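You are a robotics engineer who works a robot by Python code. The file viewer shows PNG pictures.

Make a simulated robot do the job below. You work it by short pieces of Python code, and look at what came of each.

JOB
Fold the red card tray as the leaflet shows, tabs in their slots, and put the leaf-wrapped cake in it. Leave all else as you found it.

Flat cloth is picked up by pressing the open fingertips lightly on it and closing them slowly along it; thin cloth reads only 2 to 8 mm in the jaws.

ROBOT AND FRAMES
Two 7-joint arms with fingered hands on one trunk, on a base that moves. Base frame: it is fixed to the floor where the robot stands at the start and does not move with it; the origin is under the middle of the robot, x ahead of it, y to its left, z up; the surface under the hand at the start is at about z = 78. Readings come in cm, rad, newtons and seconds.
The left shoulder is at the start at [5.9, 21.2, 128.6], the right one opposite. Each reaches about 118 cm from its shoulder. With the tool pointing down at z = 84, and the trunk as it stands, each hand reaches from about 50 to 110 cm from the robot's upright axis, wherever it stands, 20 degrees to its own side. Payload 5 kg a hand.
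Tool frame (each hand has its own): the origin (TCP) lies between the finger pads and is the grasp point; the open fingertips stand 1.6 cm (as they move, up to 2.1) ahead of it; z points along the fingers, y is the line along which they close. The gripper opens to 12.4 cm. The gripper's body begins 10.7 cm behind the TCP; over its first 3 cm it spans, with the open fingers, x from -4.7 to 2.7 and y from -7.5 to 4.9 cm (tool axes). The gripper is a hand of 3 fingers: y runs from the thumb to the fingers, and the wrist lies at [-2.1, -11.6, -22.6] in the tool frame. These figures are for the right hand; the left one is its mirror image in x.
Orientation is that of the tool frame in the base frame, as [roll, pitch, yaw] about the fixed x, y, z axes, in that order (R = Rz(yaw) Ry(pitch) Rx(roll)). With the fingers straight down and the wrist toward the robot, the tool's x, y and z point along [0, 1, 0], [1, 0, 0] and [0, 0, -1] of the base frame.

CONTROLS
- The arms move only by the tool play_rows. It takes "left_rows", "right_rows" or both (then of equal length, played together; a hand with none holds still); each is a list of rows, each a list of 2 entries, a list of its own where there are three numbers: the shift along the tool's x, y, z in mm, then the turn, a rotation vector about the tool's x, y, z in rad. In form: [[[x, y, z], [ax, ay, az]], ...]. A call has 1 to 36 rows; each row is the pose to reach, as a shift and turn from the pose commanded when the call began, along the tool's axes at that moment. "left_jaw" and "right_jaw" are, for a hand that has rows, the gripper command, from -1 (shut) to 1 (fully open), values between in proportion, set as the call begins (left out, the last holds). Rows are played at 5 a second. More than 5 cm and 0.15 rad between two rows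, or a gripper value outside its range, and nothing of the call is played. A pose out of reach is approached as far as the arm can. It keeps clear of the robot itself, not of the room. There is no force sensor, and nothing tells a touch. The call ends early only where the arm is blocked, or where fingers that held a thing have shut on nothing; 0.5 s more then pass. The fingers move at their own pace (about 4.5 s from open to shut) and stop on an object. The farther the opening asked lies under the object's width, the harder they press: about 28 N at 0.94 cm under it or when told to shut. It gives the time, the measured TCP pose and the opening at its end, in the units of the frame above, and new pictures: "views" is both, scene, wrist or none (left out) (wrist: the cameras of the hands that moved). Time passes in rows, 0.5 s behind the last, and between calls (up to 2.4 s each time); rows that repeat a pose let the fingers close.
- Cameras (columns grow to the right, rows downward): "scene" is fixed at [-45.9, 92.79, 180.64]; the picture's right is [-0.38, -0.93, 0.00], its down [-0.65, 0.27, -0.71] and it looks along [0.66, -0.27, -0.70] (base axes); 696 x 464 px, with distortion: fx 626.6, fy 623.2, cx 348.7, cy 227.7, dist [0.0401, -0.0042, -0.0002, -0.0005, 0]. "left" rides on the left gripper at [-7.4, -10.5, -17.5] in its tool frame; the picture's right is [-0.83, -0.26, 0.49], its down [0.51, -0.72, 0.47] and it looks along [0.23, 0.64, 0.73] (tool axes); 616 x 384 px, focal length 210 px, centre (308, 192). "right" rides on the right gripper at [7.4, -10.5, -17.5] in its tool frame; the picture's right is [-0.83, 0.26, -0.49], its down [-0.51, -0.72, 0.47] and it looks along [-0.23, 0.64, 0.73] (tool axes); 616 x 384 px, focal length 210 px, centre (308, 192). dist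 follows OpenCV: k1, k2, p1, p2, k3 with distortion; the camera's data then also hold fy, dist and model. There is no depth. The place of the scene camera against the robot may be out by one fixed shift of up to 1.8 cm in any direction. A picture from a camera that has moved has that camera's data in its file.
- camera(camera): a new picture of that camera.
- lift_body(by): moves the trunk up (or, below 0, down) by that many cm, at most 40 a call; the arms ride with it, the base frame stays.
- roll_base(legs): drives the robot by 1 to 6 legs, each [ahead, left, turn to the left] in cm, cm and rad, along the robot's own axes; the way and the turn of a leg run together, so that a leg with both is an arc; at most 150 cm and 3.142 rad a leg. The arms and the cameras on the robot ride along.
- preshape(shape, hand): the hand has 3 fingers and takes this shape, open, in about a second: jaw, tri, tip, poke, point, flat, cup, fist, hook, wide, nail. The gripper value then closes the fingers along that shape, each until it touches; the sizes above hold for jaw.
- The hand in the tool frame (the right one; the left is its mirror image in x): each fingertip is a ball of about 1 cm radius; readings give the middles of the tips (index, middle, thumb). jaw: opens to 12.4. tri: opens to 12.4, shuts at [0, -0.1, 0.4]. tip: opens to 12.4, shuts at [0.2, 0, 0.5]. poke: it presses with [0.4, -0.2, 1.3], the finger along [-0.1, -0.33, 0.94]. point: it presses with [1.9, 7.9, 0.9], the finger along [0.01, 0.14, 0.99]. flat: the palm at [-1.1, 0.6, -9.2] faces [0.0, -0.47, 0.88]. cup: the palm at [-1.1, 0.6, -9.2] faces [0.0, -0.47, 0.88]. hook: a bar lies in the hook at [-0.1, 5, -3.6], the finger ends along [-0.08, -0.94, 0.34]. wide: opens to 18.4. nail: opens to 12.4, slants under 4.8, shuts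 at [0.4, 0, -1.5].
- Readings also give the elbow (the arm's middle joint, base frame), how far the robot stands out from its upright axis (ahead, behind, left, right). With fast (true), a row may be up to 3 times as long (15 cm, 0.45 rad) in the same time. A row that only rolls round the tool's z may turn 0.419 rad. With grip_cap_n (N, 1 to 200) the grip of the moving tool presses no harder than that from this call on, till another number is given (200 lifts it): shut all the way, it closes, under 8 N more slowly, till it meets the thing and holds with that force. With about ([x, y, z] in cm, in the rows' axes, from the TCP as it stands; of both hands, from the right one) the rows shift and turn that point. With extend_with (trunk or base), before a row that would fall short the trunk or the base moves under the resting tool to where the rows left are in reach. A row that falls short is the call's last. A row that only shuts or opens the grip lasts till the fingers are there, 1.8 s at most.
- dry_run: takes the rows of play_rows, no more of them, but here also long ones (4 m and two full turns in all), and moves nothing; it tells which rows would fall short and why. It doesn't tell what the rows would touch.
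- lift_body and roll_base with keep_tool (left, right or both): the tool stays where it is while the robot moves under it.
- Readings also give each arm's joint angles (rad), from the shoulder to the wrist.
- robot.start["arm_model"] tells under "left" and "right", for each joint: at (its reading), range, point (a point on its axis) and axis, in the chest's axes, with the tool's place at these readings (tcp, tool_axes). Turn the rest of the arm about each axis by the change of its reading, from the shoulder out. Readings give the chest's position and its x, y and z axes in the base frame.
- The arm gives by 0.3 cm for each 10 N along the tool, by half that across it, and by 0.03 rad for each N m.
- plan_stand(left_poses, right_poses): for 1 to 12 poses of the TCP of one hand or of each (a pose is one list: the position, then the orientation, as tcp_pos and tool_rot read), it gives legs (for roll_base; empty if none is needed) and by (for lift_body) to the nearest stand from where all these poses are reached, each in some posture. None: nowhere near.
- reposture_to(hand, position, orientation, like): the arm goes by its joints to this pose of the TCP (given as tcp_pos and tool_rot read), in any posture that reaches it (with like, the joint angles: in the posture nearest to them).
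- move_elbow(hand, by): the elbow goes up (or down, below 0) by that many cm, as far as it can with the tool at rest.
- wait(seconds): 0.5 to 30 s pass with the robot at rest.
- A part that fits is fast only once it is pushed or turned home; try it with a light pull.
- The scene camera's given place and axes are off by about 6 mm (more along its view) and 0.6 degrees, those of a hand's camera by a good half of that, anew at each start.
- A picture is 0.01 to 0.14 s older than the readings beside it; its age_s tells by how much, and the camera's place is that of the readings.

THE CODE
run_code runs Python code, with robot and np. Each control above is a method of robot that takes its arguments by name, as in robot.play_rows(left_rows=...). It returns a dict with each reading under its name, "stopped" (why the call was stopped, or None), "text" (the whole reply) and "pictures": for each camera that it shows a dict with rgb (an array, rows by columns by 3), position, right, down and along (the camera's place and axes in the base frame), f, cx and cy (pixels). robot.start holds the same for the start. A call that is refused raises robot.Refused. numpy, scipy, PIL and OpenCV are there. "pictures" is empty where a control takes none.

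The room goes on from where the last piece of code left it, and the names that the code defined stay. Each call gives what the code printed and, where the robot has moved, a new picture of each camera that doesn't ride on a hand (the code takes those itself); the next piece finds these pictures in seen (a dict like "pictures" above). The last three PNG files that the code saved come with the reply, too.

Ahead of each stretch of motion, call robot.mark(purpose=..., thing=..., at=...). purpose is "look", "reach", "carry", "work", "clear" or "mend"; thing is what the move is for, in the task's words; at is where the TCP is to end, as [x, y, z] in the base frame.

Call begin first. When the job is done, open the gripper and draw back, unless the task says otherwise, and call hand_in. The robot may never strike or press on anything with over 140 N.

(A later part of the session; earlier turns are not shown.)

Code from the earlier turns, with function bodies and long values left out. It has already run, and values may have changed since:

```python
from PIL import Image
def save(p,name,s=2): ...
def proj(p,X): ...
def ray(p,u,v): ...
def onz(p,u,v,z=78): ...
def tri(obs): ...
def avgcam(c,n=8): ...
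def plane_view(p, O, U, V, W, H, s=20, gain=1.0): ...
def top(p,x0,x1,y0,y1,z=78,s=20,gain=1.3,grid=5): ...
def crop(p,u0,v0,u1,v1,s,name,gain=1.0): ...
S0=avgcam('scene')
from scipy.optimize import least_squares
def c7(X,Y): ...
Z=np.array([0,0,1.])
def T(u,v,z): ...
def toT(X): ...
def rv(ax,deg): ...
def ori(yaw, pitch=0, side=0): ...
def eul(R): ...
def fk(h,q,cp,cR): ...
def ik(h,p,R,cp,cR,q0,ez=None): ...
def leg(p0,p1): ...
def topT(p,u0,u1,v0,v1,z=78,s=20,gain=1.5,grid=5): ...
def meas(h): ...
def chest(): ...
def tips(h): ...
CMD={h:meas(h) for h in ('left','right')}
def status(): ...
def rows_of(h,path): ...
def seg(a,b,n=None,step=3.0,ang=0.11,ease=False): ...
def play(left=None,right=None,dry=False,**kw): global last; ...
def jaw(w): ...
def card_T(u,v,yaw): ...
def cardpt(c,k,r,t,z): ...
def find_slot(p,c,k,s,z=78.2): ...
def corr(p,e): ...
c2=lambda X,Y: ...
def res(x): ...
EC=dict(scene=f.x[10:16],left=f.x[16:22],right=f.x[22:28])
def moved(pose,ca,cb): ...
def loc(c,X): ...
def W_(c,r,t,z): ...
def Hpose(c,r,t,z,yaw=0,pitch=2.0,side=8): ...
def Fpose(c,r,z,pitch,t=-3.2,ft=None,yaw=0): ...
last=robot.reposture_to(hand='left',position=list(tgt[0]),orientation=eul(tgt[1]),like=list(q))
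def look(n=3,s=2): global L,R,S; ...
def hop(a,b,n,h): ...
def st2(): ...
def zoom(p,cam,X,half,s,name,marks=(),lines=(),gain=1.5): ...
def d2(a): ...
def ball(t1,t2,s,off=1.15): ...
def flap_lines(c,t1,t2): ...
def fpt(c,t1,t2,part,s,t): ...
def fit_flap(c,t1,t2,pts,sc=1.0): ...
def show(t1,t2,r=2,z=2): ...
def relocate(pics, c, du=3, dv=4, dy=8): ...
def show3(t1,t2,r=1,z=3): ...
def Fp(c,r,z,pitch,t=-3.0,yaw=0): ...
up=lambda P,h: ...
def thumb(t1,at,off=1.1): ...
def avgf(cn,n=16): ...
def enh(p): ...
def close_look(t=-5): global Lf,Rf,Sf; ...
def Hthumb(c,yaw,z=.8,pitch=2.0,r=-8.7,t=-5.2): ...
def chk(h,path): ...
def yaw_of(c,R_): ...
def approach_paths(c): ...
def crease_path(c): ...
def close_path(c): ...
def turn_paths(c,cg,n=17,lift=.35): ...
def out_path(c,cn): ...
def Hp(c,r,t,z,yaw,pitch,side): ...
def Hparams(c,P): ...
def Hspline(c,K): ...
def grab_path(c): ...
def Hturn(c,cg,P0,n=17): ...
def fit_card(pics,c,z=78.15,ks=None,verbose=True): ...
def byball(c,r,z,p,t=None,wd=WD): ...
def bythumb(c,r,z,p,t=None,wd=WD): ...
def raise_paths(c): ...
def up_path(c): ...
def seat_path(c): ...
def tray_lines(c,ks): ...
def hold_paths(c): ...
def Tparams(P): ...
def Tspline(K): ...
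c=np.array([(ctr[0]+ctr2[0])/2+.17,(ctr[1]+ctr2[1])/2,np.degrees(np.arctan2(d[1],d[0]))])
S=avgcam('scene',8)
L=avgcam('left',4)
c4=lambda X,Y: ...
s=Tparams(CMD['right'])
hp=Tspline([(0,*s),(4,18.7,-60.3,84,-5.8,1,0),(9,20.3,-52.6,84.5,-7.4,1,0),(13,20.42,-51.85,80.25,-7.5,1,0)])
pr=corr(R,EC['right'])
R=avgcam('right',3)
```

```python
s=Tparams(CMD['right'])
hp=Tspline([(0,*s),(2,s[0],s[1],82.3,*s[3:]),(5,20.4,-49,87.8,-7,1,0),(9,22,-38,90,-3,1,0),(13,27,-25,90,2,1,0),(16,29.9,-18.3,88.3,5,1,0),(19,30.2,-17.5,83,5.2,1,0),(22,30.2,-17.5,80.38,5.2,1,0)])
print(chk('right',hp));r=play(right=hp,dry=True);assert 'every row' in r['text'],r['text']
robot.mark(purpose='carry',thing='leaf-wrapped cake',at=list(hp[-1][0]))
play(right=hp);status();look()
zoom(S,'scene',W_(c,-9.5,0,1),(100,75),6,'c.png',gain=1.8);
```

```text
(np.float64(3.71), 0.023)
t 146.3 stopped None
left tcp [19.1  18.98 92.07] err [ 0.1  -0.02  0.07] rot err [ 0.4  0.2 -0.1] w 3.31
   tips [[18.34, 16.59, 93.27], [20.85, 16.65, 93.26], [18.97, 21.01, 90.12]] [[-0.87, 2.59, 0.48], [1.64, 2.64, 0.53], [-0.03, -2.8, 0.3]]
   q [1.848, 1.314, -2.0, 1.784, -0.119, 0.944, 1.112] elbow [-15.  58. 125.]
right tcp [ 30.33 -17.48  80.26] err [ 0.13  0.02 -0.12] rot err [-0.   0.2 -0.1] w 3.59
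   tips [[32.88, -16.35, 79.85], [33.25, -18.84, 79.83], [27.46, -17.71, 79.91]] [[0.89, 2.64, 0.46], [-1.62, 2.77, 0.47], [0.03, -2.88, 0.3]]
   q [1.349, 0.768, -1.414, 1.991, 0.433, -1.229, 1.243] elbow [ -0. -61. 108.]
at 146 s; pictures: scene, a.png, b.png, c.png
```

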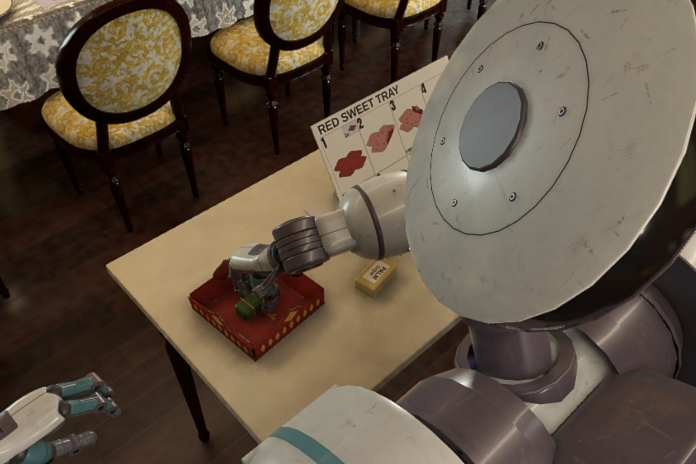

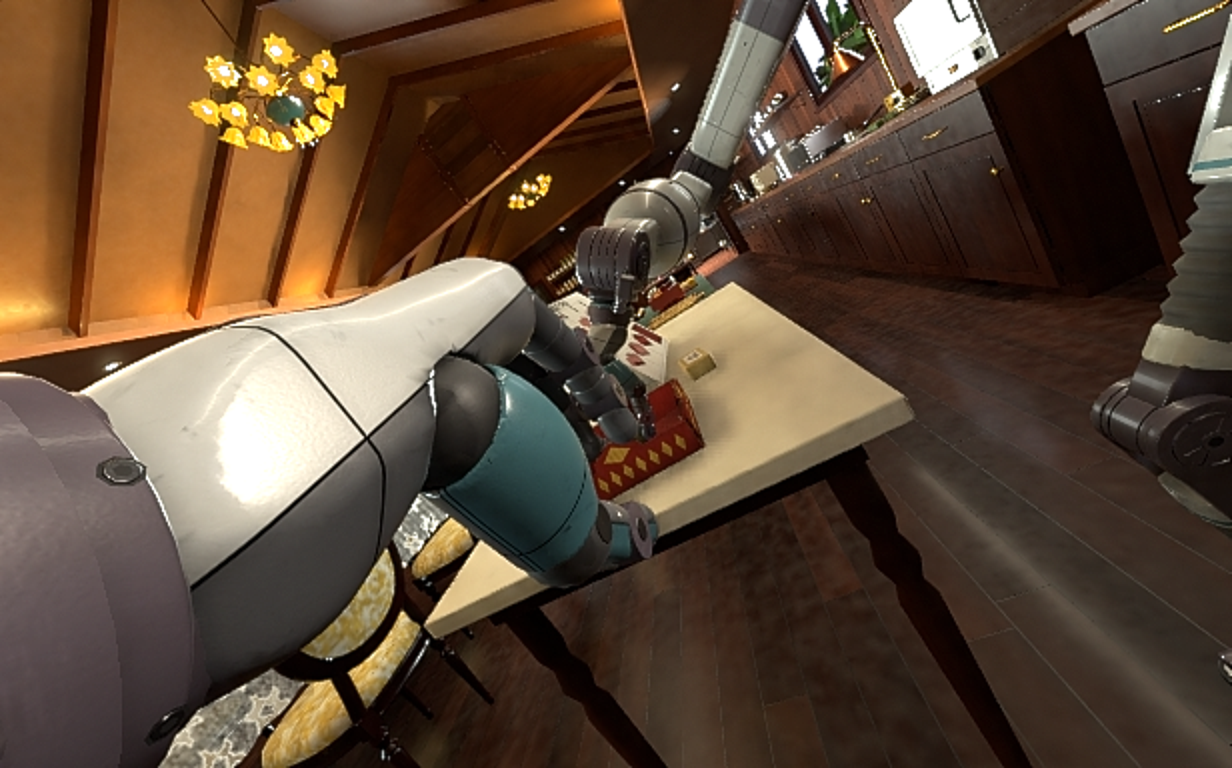

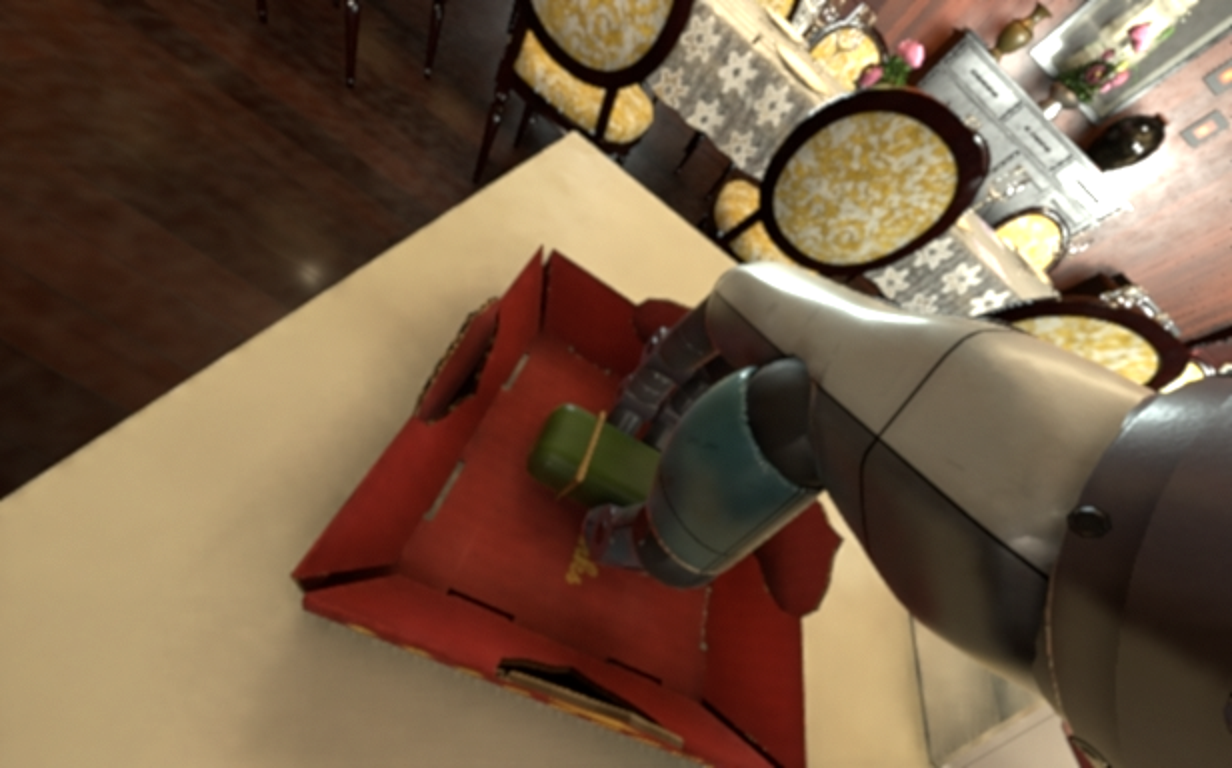

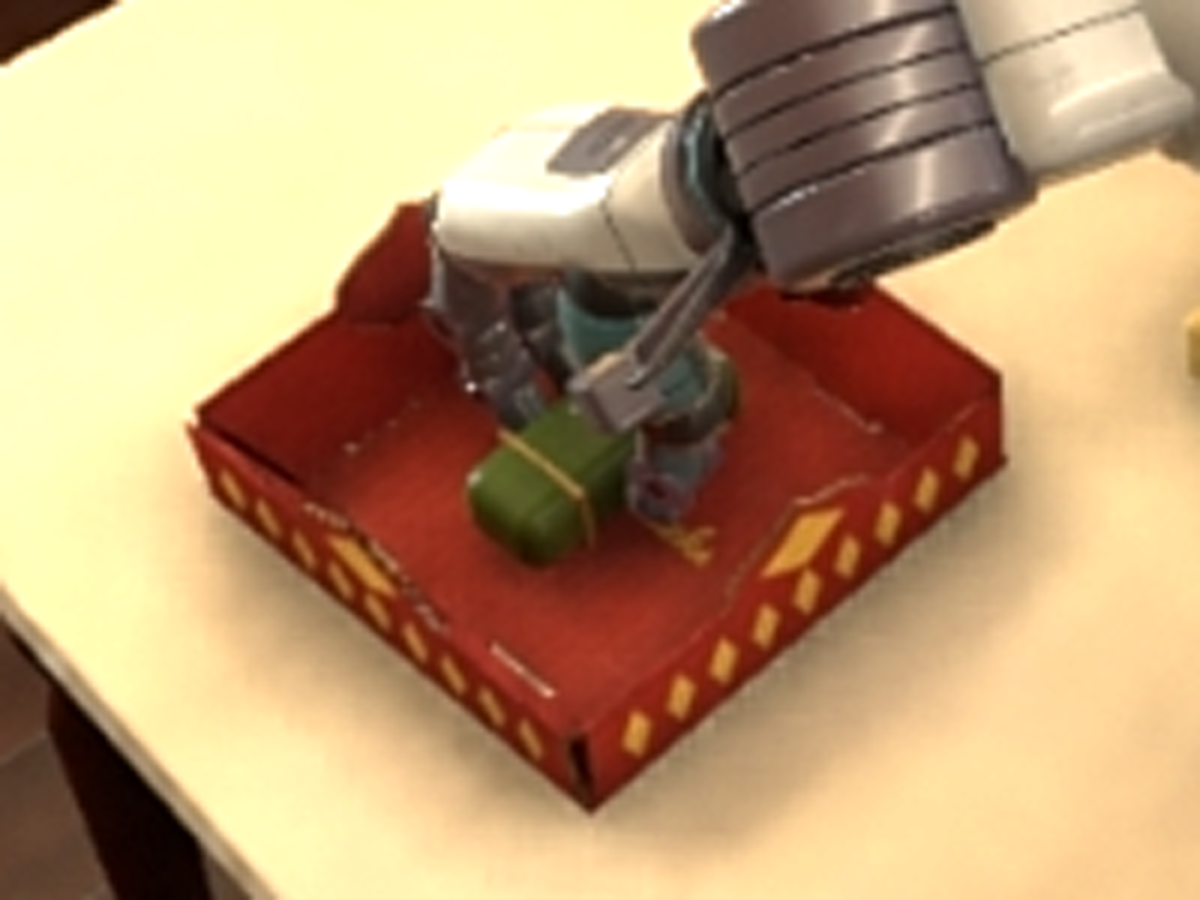

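```python
status()
s=Tparams(CMD['right']); print(s)
hp=Tspline([(0,*s),(3,*s),(7,30.2,-17.5,89,5.2,1,0),(13,16,-30,96,0,1,0)])
chk('right',hp)
for p in hp: print(np.round(Tparams(p),2))
```

```text
t 146.3 stopped None
left tcp [19.1  18.98 92.07] err [ 0.1  -0.02  0.07] rot err [ 0.4  0.2 -0.1] w 3.31
   tips [[18.34, 16.59, 93.27], [20.85, 16.65, 93.26], [18.97, 21.01, 90.12]] [[-0.87, 2.59, 0.48], [1.64, 2.64, 0.53], [-0.03, -2.8, 0.3]]
   q [1.848, 1.314, -2.0, 1.784, -0.119, 0.944, 1.112] elbow [-15.  58. 125.]
right tcp [ 30.33 -17.48  80.26] err [ 0.13  0.02 -0.12] rot err [-0.   0.2 -0.1] w 3.59
   tips [[32.88, -16.35, 79.85], [33.25, -18.84, 79.83], [27.46, -17.71, 79.91]] [[0.89, 2.64, 0.46], [-1.62, 2.77, 0.47], [0.03, -2.88, 0.3]]
   q [1.349, 0.768, -1.414, 1.991, 0.433, -1.229, 1.243] elbow [ -0. -61. 108.]
[ 30.2  -17.5   80.38   5.2    1.     0.  ]
[ 30.2  -17.5   80.38   5.2    1.     0.  ]
[ 30.2  -17.5   80.38   5.2    1.     0.  ]
[ 30.2  -17.5   80.38   5.2    1.     0.  ]
[ 30.2  -17.5   81.44   5.2    1.    -0.  ]
[ 30.2  -17.5   83.92   5.2    1.     0.  ]
[ 30.2  -17.5   86.78   5.2    1.     0.  ]
[ 30.2 -17.5  89.    5.2   1.    0. ]
[ 29.67 -17.96  90.51   5.01   1.    -0.  ]
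[ 28.2  -19.26  91.93   4.47   1.     0.  ]
[ 25.94 -21.25  93.23   3.64   1.     0.  ]
[ 23.05 -23.8   94.36   2.58   1.    -0.  ]
[ 19.68 -26.76  95.3    1.35   1.     0.  ]
[ 16. -30.  96.   0.   1.  -0.]
at 146 s; pictures: none, as the robot has not moved
```

```python
robot.mark(purpose='clear',thing='leaf-wrapped cake',at=[float(x) for x in T(16,-30,97)])
s=Tparams(CMD['right'])
hp=Tspline([(0,*s),(5,*s),(10,30.2,-17.5,90,5.2,1,0),(16,16,-30,97,0,1,0)])
chk('right',hp)
r=play(right=hp,right_jaw=jaw(7))
status()
look()
zoom(S,'scene',W_(c,-9.5,0,1),(100,75),6,'c.png',gain=1.8)
```

```text
t 151.2 stopped None
left tcp [18.82 18.94 92.06] err [-0.18 -0.06  0.06] rot err [ 0.4  0.3 -0.1] w 3.31
   tips [[18.06, 16.56, 93.26], [20.57, 16.61, 93.26], [18.69, 20.97, 90.11]] [[-0.87, 2.59, 0.48], [1.64, 2.64, 0.53], [-0.03, -2.8, 0.3]]
   q [1.848, 1.314, -2.0, 1.784, -0.117, 0.944, 1.11] elbow [-15.  58. 125.]
right tcp [ 16.   -30.    97.16] err [-0.   -0.    0.16] rot err [-0.2  0.2 -0.3] w 6.84
   tips [[20.37, -29.19, 96.77], [20.57, -31.63, 96.69], [11.35, -30.04, 96.79]] [[0.79, 4.37, 0.48], [-1.65, 4.55, 0.56], [-0.01, -4.66, 0.27]]
   q [1.424, 1.204, -1.264, 2.505, 0.66, -1.4, 1.302] elbow [-13. -73. 119.]
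at 151 s; pictures: scene, a.png, b.png, c.png
```

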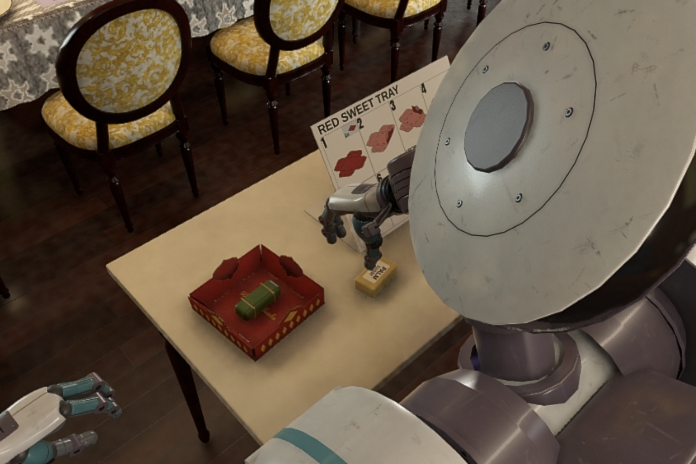

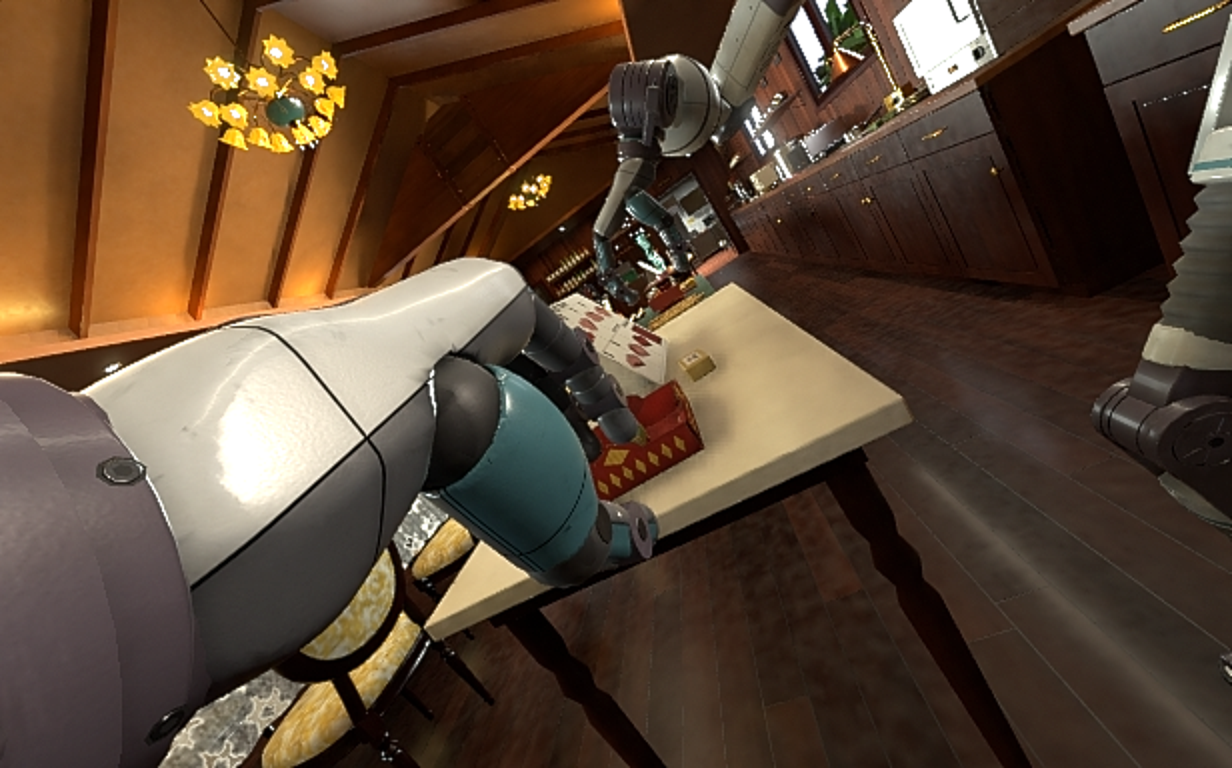

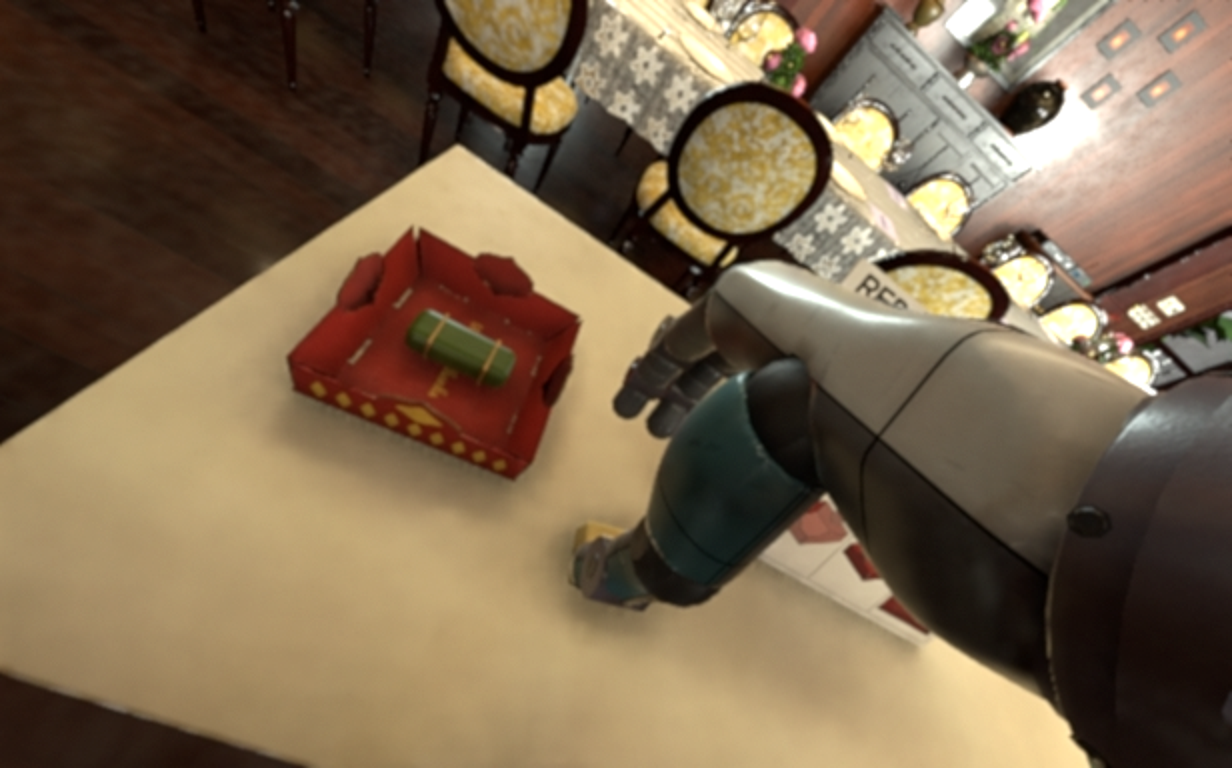

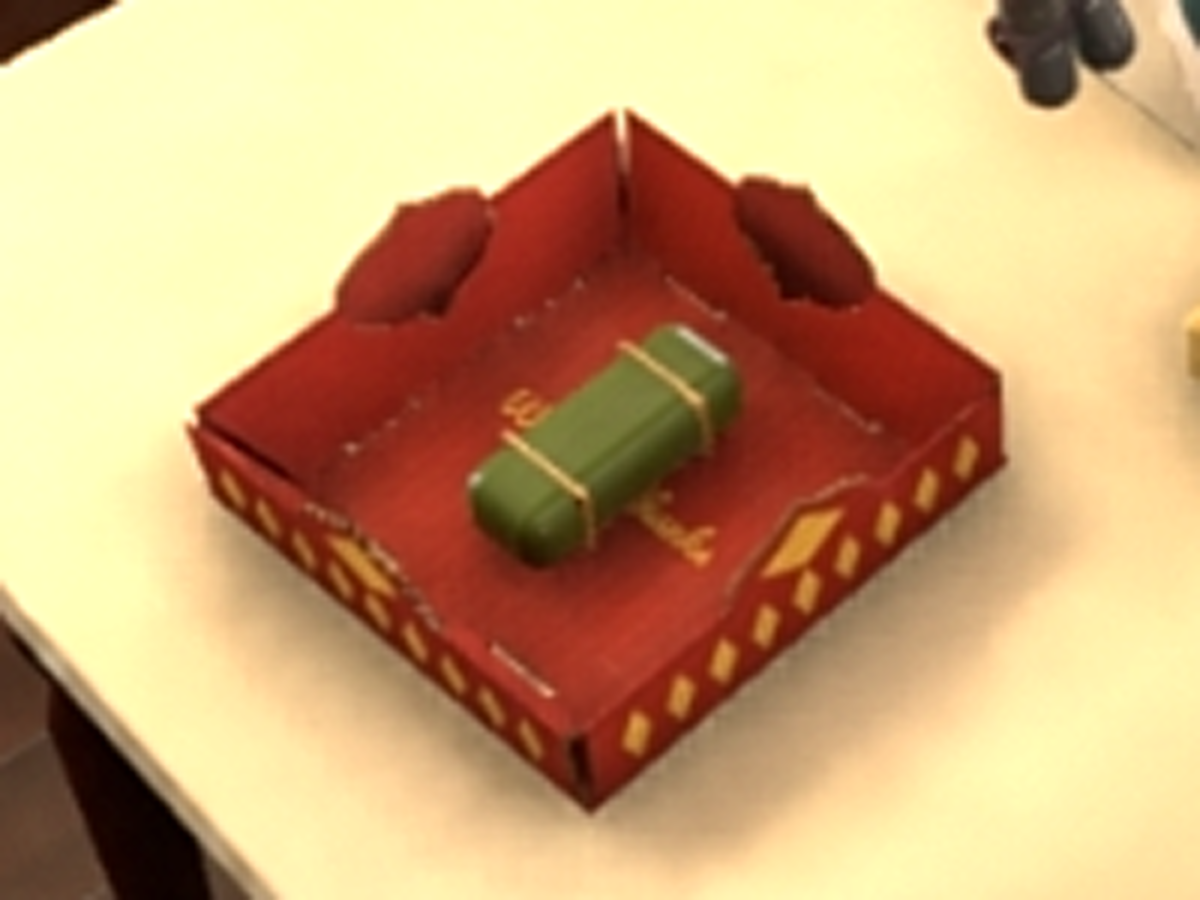

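```python
import inspect
from PIL import Image
def avg(name,n=8):
    a=[robot.camera(camera=name)['pictures'][name] for _ in range(n)]
    d=dict(a[-1]); d['rgb']=np.mean([x['rgb'].astype(float) for x in a],0); return d
Ra=avg('right'); Sa=avg('scene'); La=avg('left')
def crop(P,box,k,fn,g=1.0):
    im=np.clip(255*(P['rgb']/255.)**g,0,255).astype(np.uint8)
    I=Image.fromarray(im).crop(box); I=I.resize((I.width*k,I.height*k),Image.LANCZOS); I.save(fn)
crop(Ra,(135,105,300,245),8,'a.png',0.65)
crop(Sa,(180,235,335,370),8,'b.png',0.65)
crop(La,(280,170,380,260),10,'c.png',0.65)
```

```text
at 151 s; pictures: a.png, b.png, c.png
```

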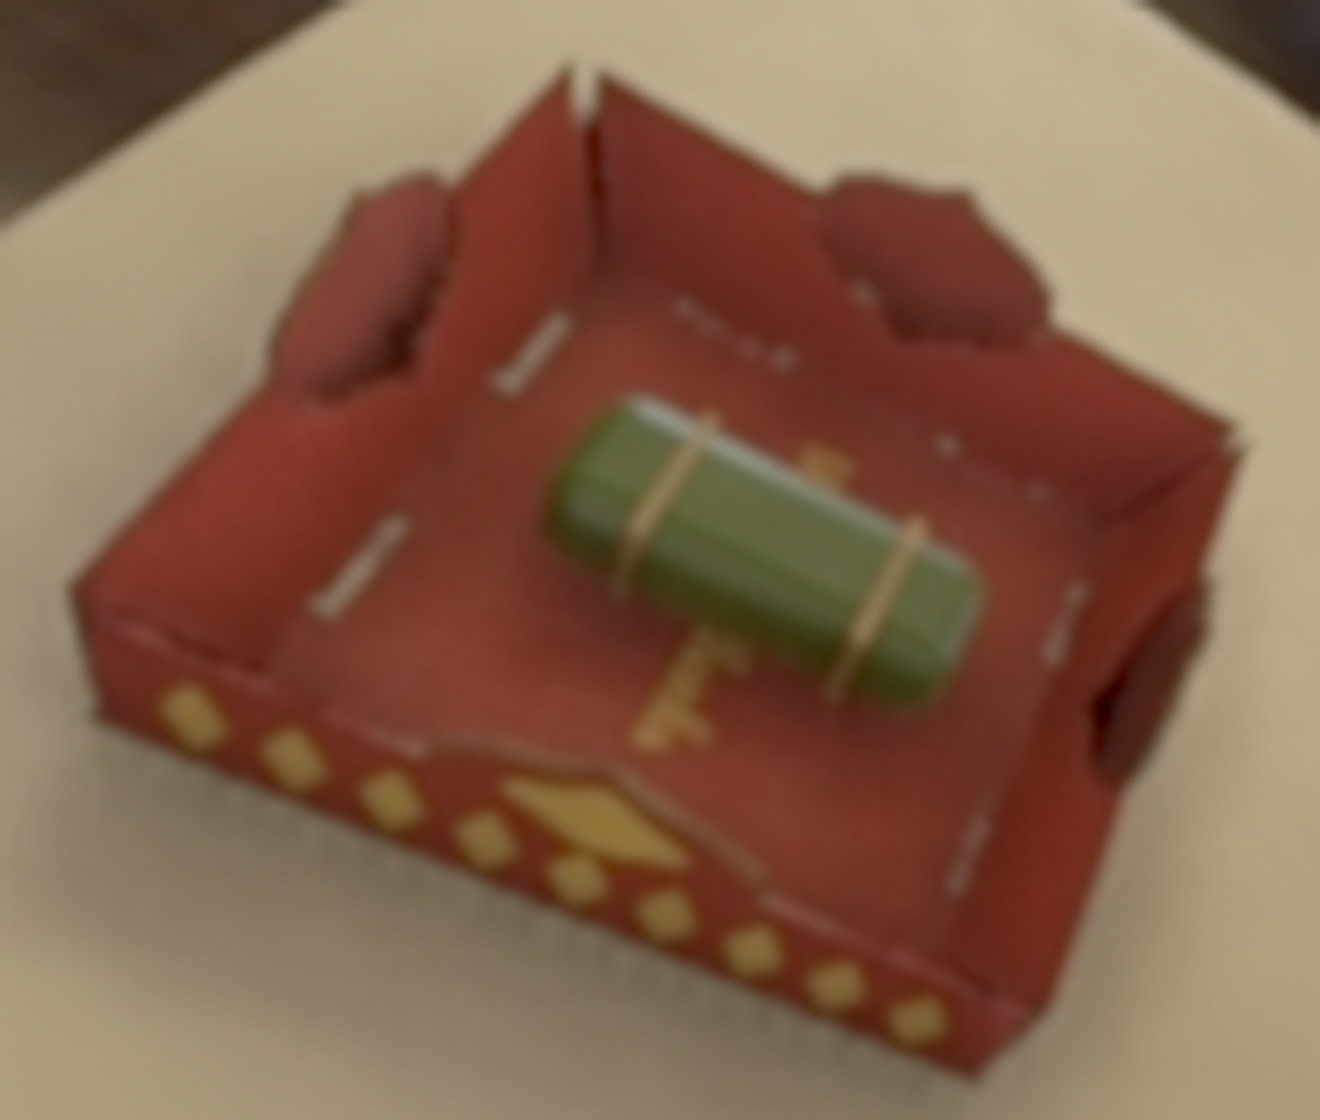

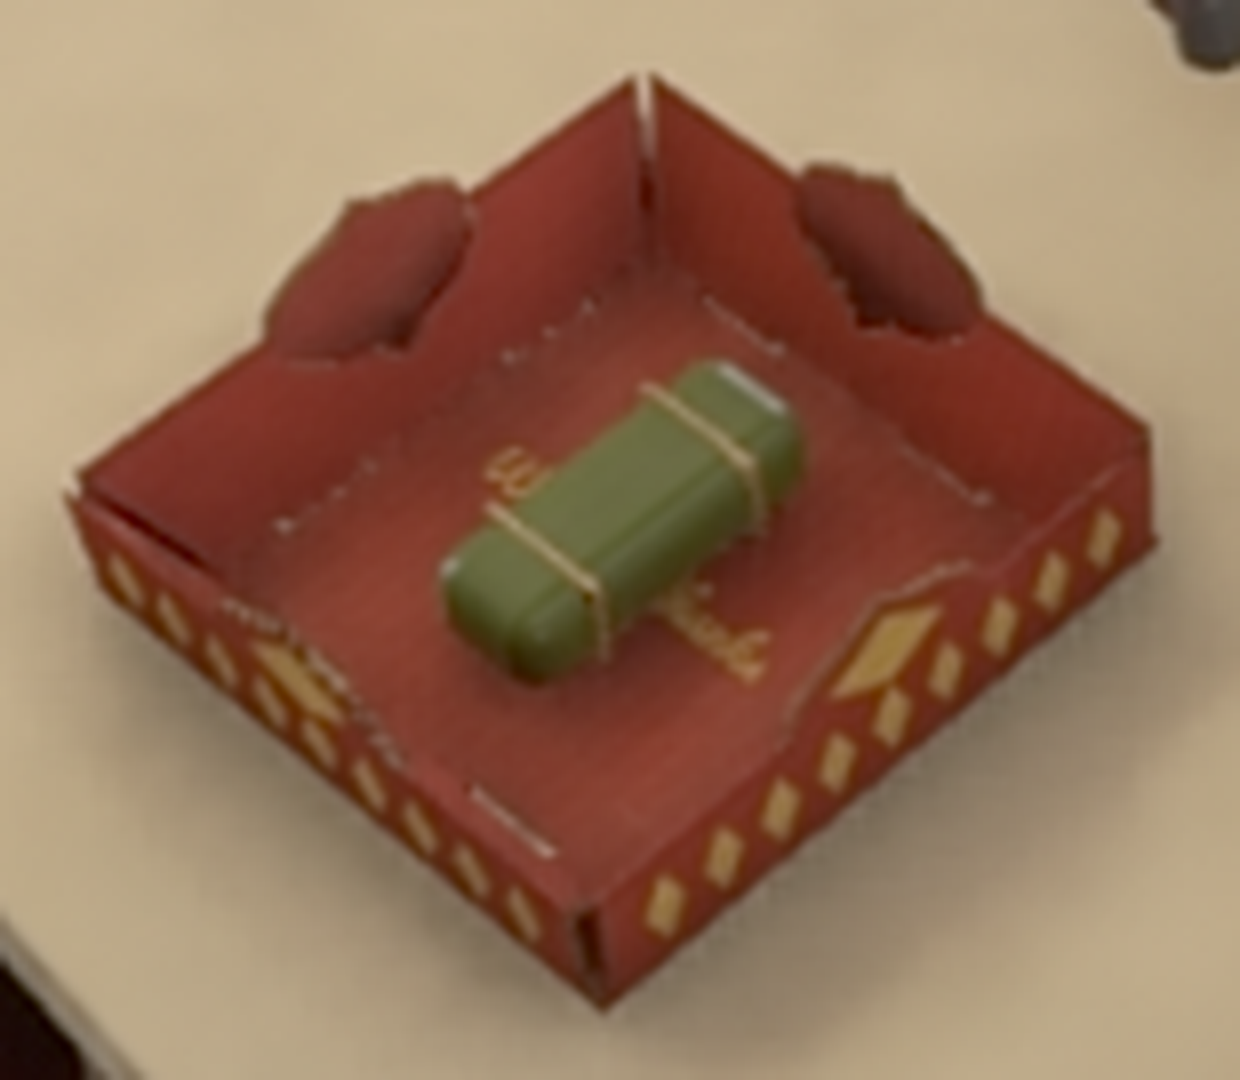

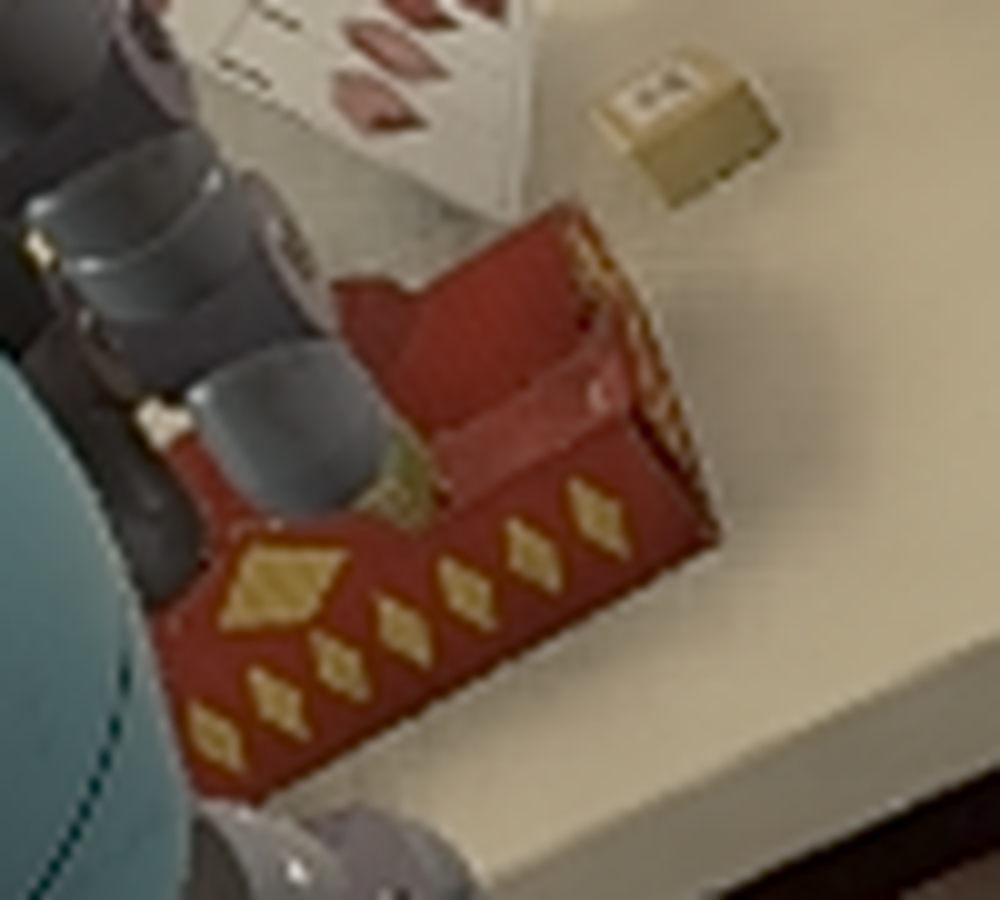

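```python
from scipy.ndimage import map_coordinates
Ra=avg('right',20)
def proj(P,X):
    d=X-np.array(P['position']); z=d@np.array(P['along'])
    return P['cx']+P['f']*(d@np.array(P['right']))/z, P['cy']+P['f']*(d@np.array(P['down']))/z
yaw=np.radians(5.2)
a=np.arange(10,-10,-0.02); b=np.arange(10,-10,-0.02)
A,B=np.meshgrid(a,b,indexing='ij')
U=30.2+A*np.cos(yaw)-B*np.sin(yaw); V=-17.7+A*np.sin(yaw)+B*np.cos(yaw)
O=np.array(T(0,0,78.15)); eu=np.array(T(1,0,78.15))-O; ev=np.array(T(0,1,78.15))-O
X=O+U[...,None]*eu+V[...,None]*ev
x,y=proj(Ra,X)
im=np.stack([map_coordinates(Ra['rgb'][...,k],[y-.5,x-.5],order=3) for k in range(3)],-1)
Image.fromarray(np.clip(255*(np.clip(im,0,255)/255)**0.65,0,255).astype(np.uint8)).save('a.png')
g=im[...,1]
Image.fromarray(np.clip((g-10)*3,0,255).astype(np.uint8)).save('b.png')
```

```text
at 151 s; pictures: a.png, b.png
```

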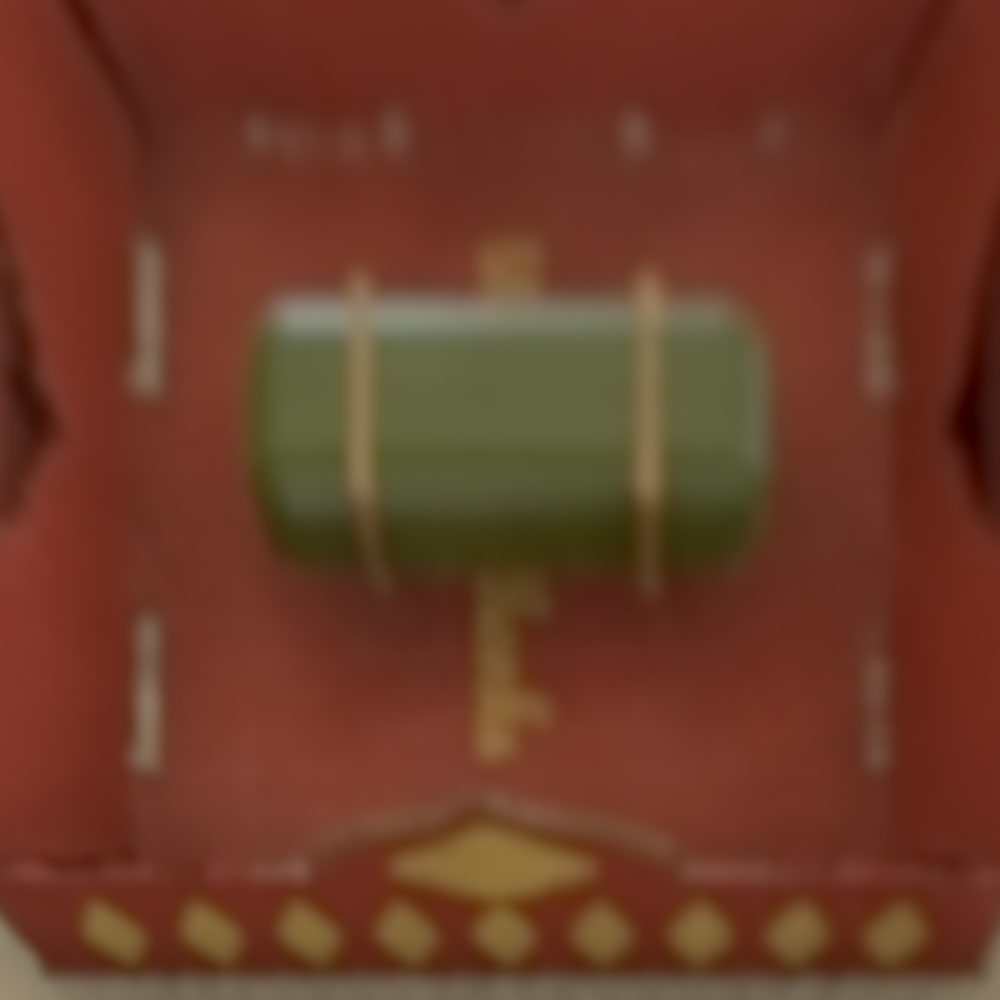

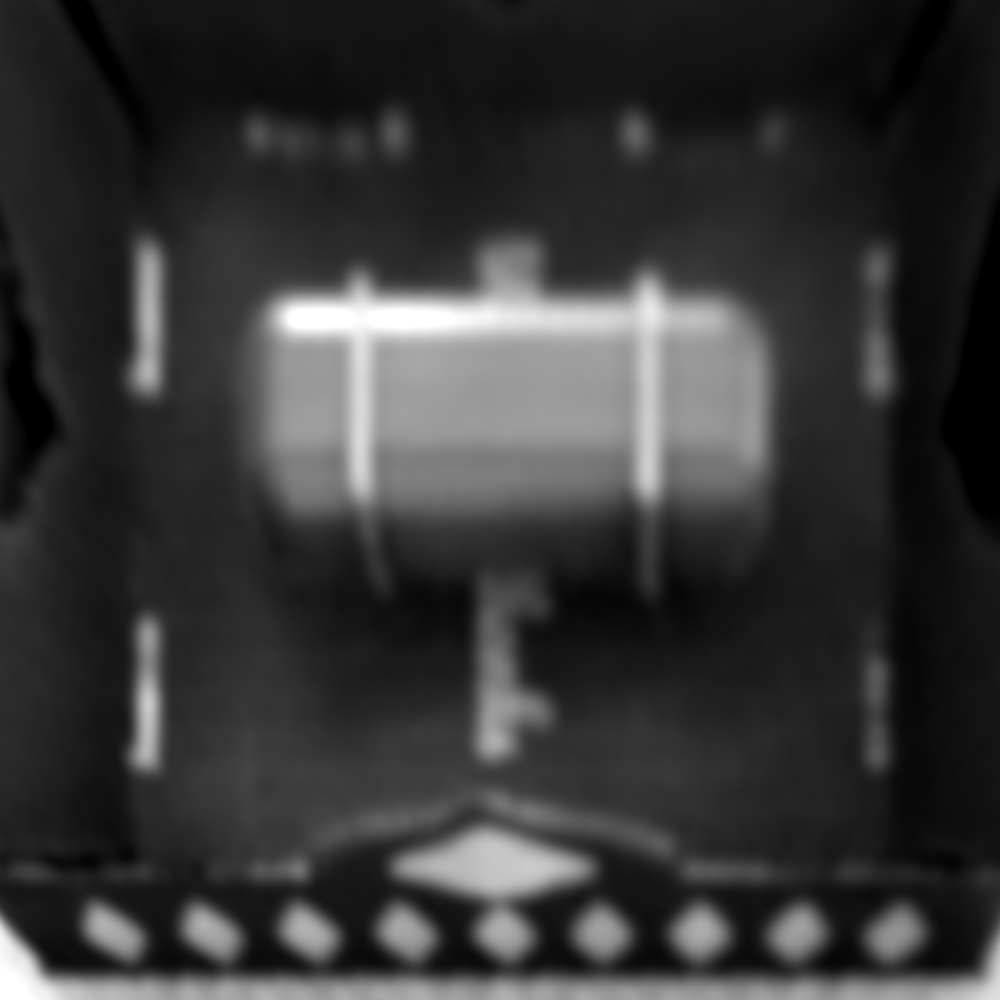

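Request:
hand_in()

```text
Handed in.
```

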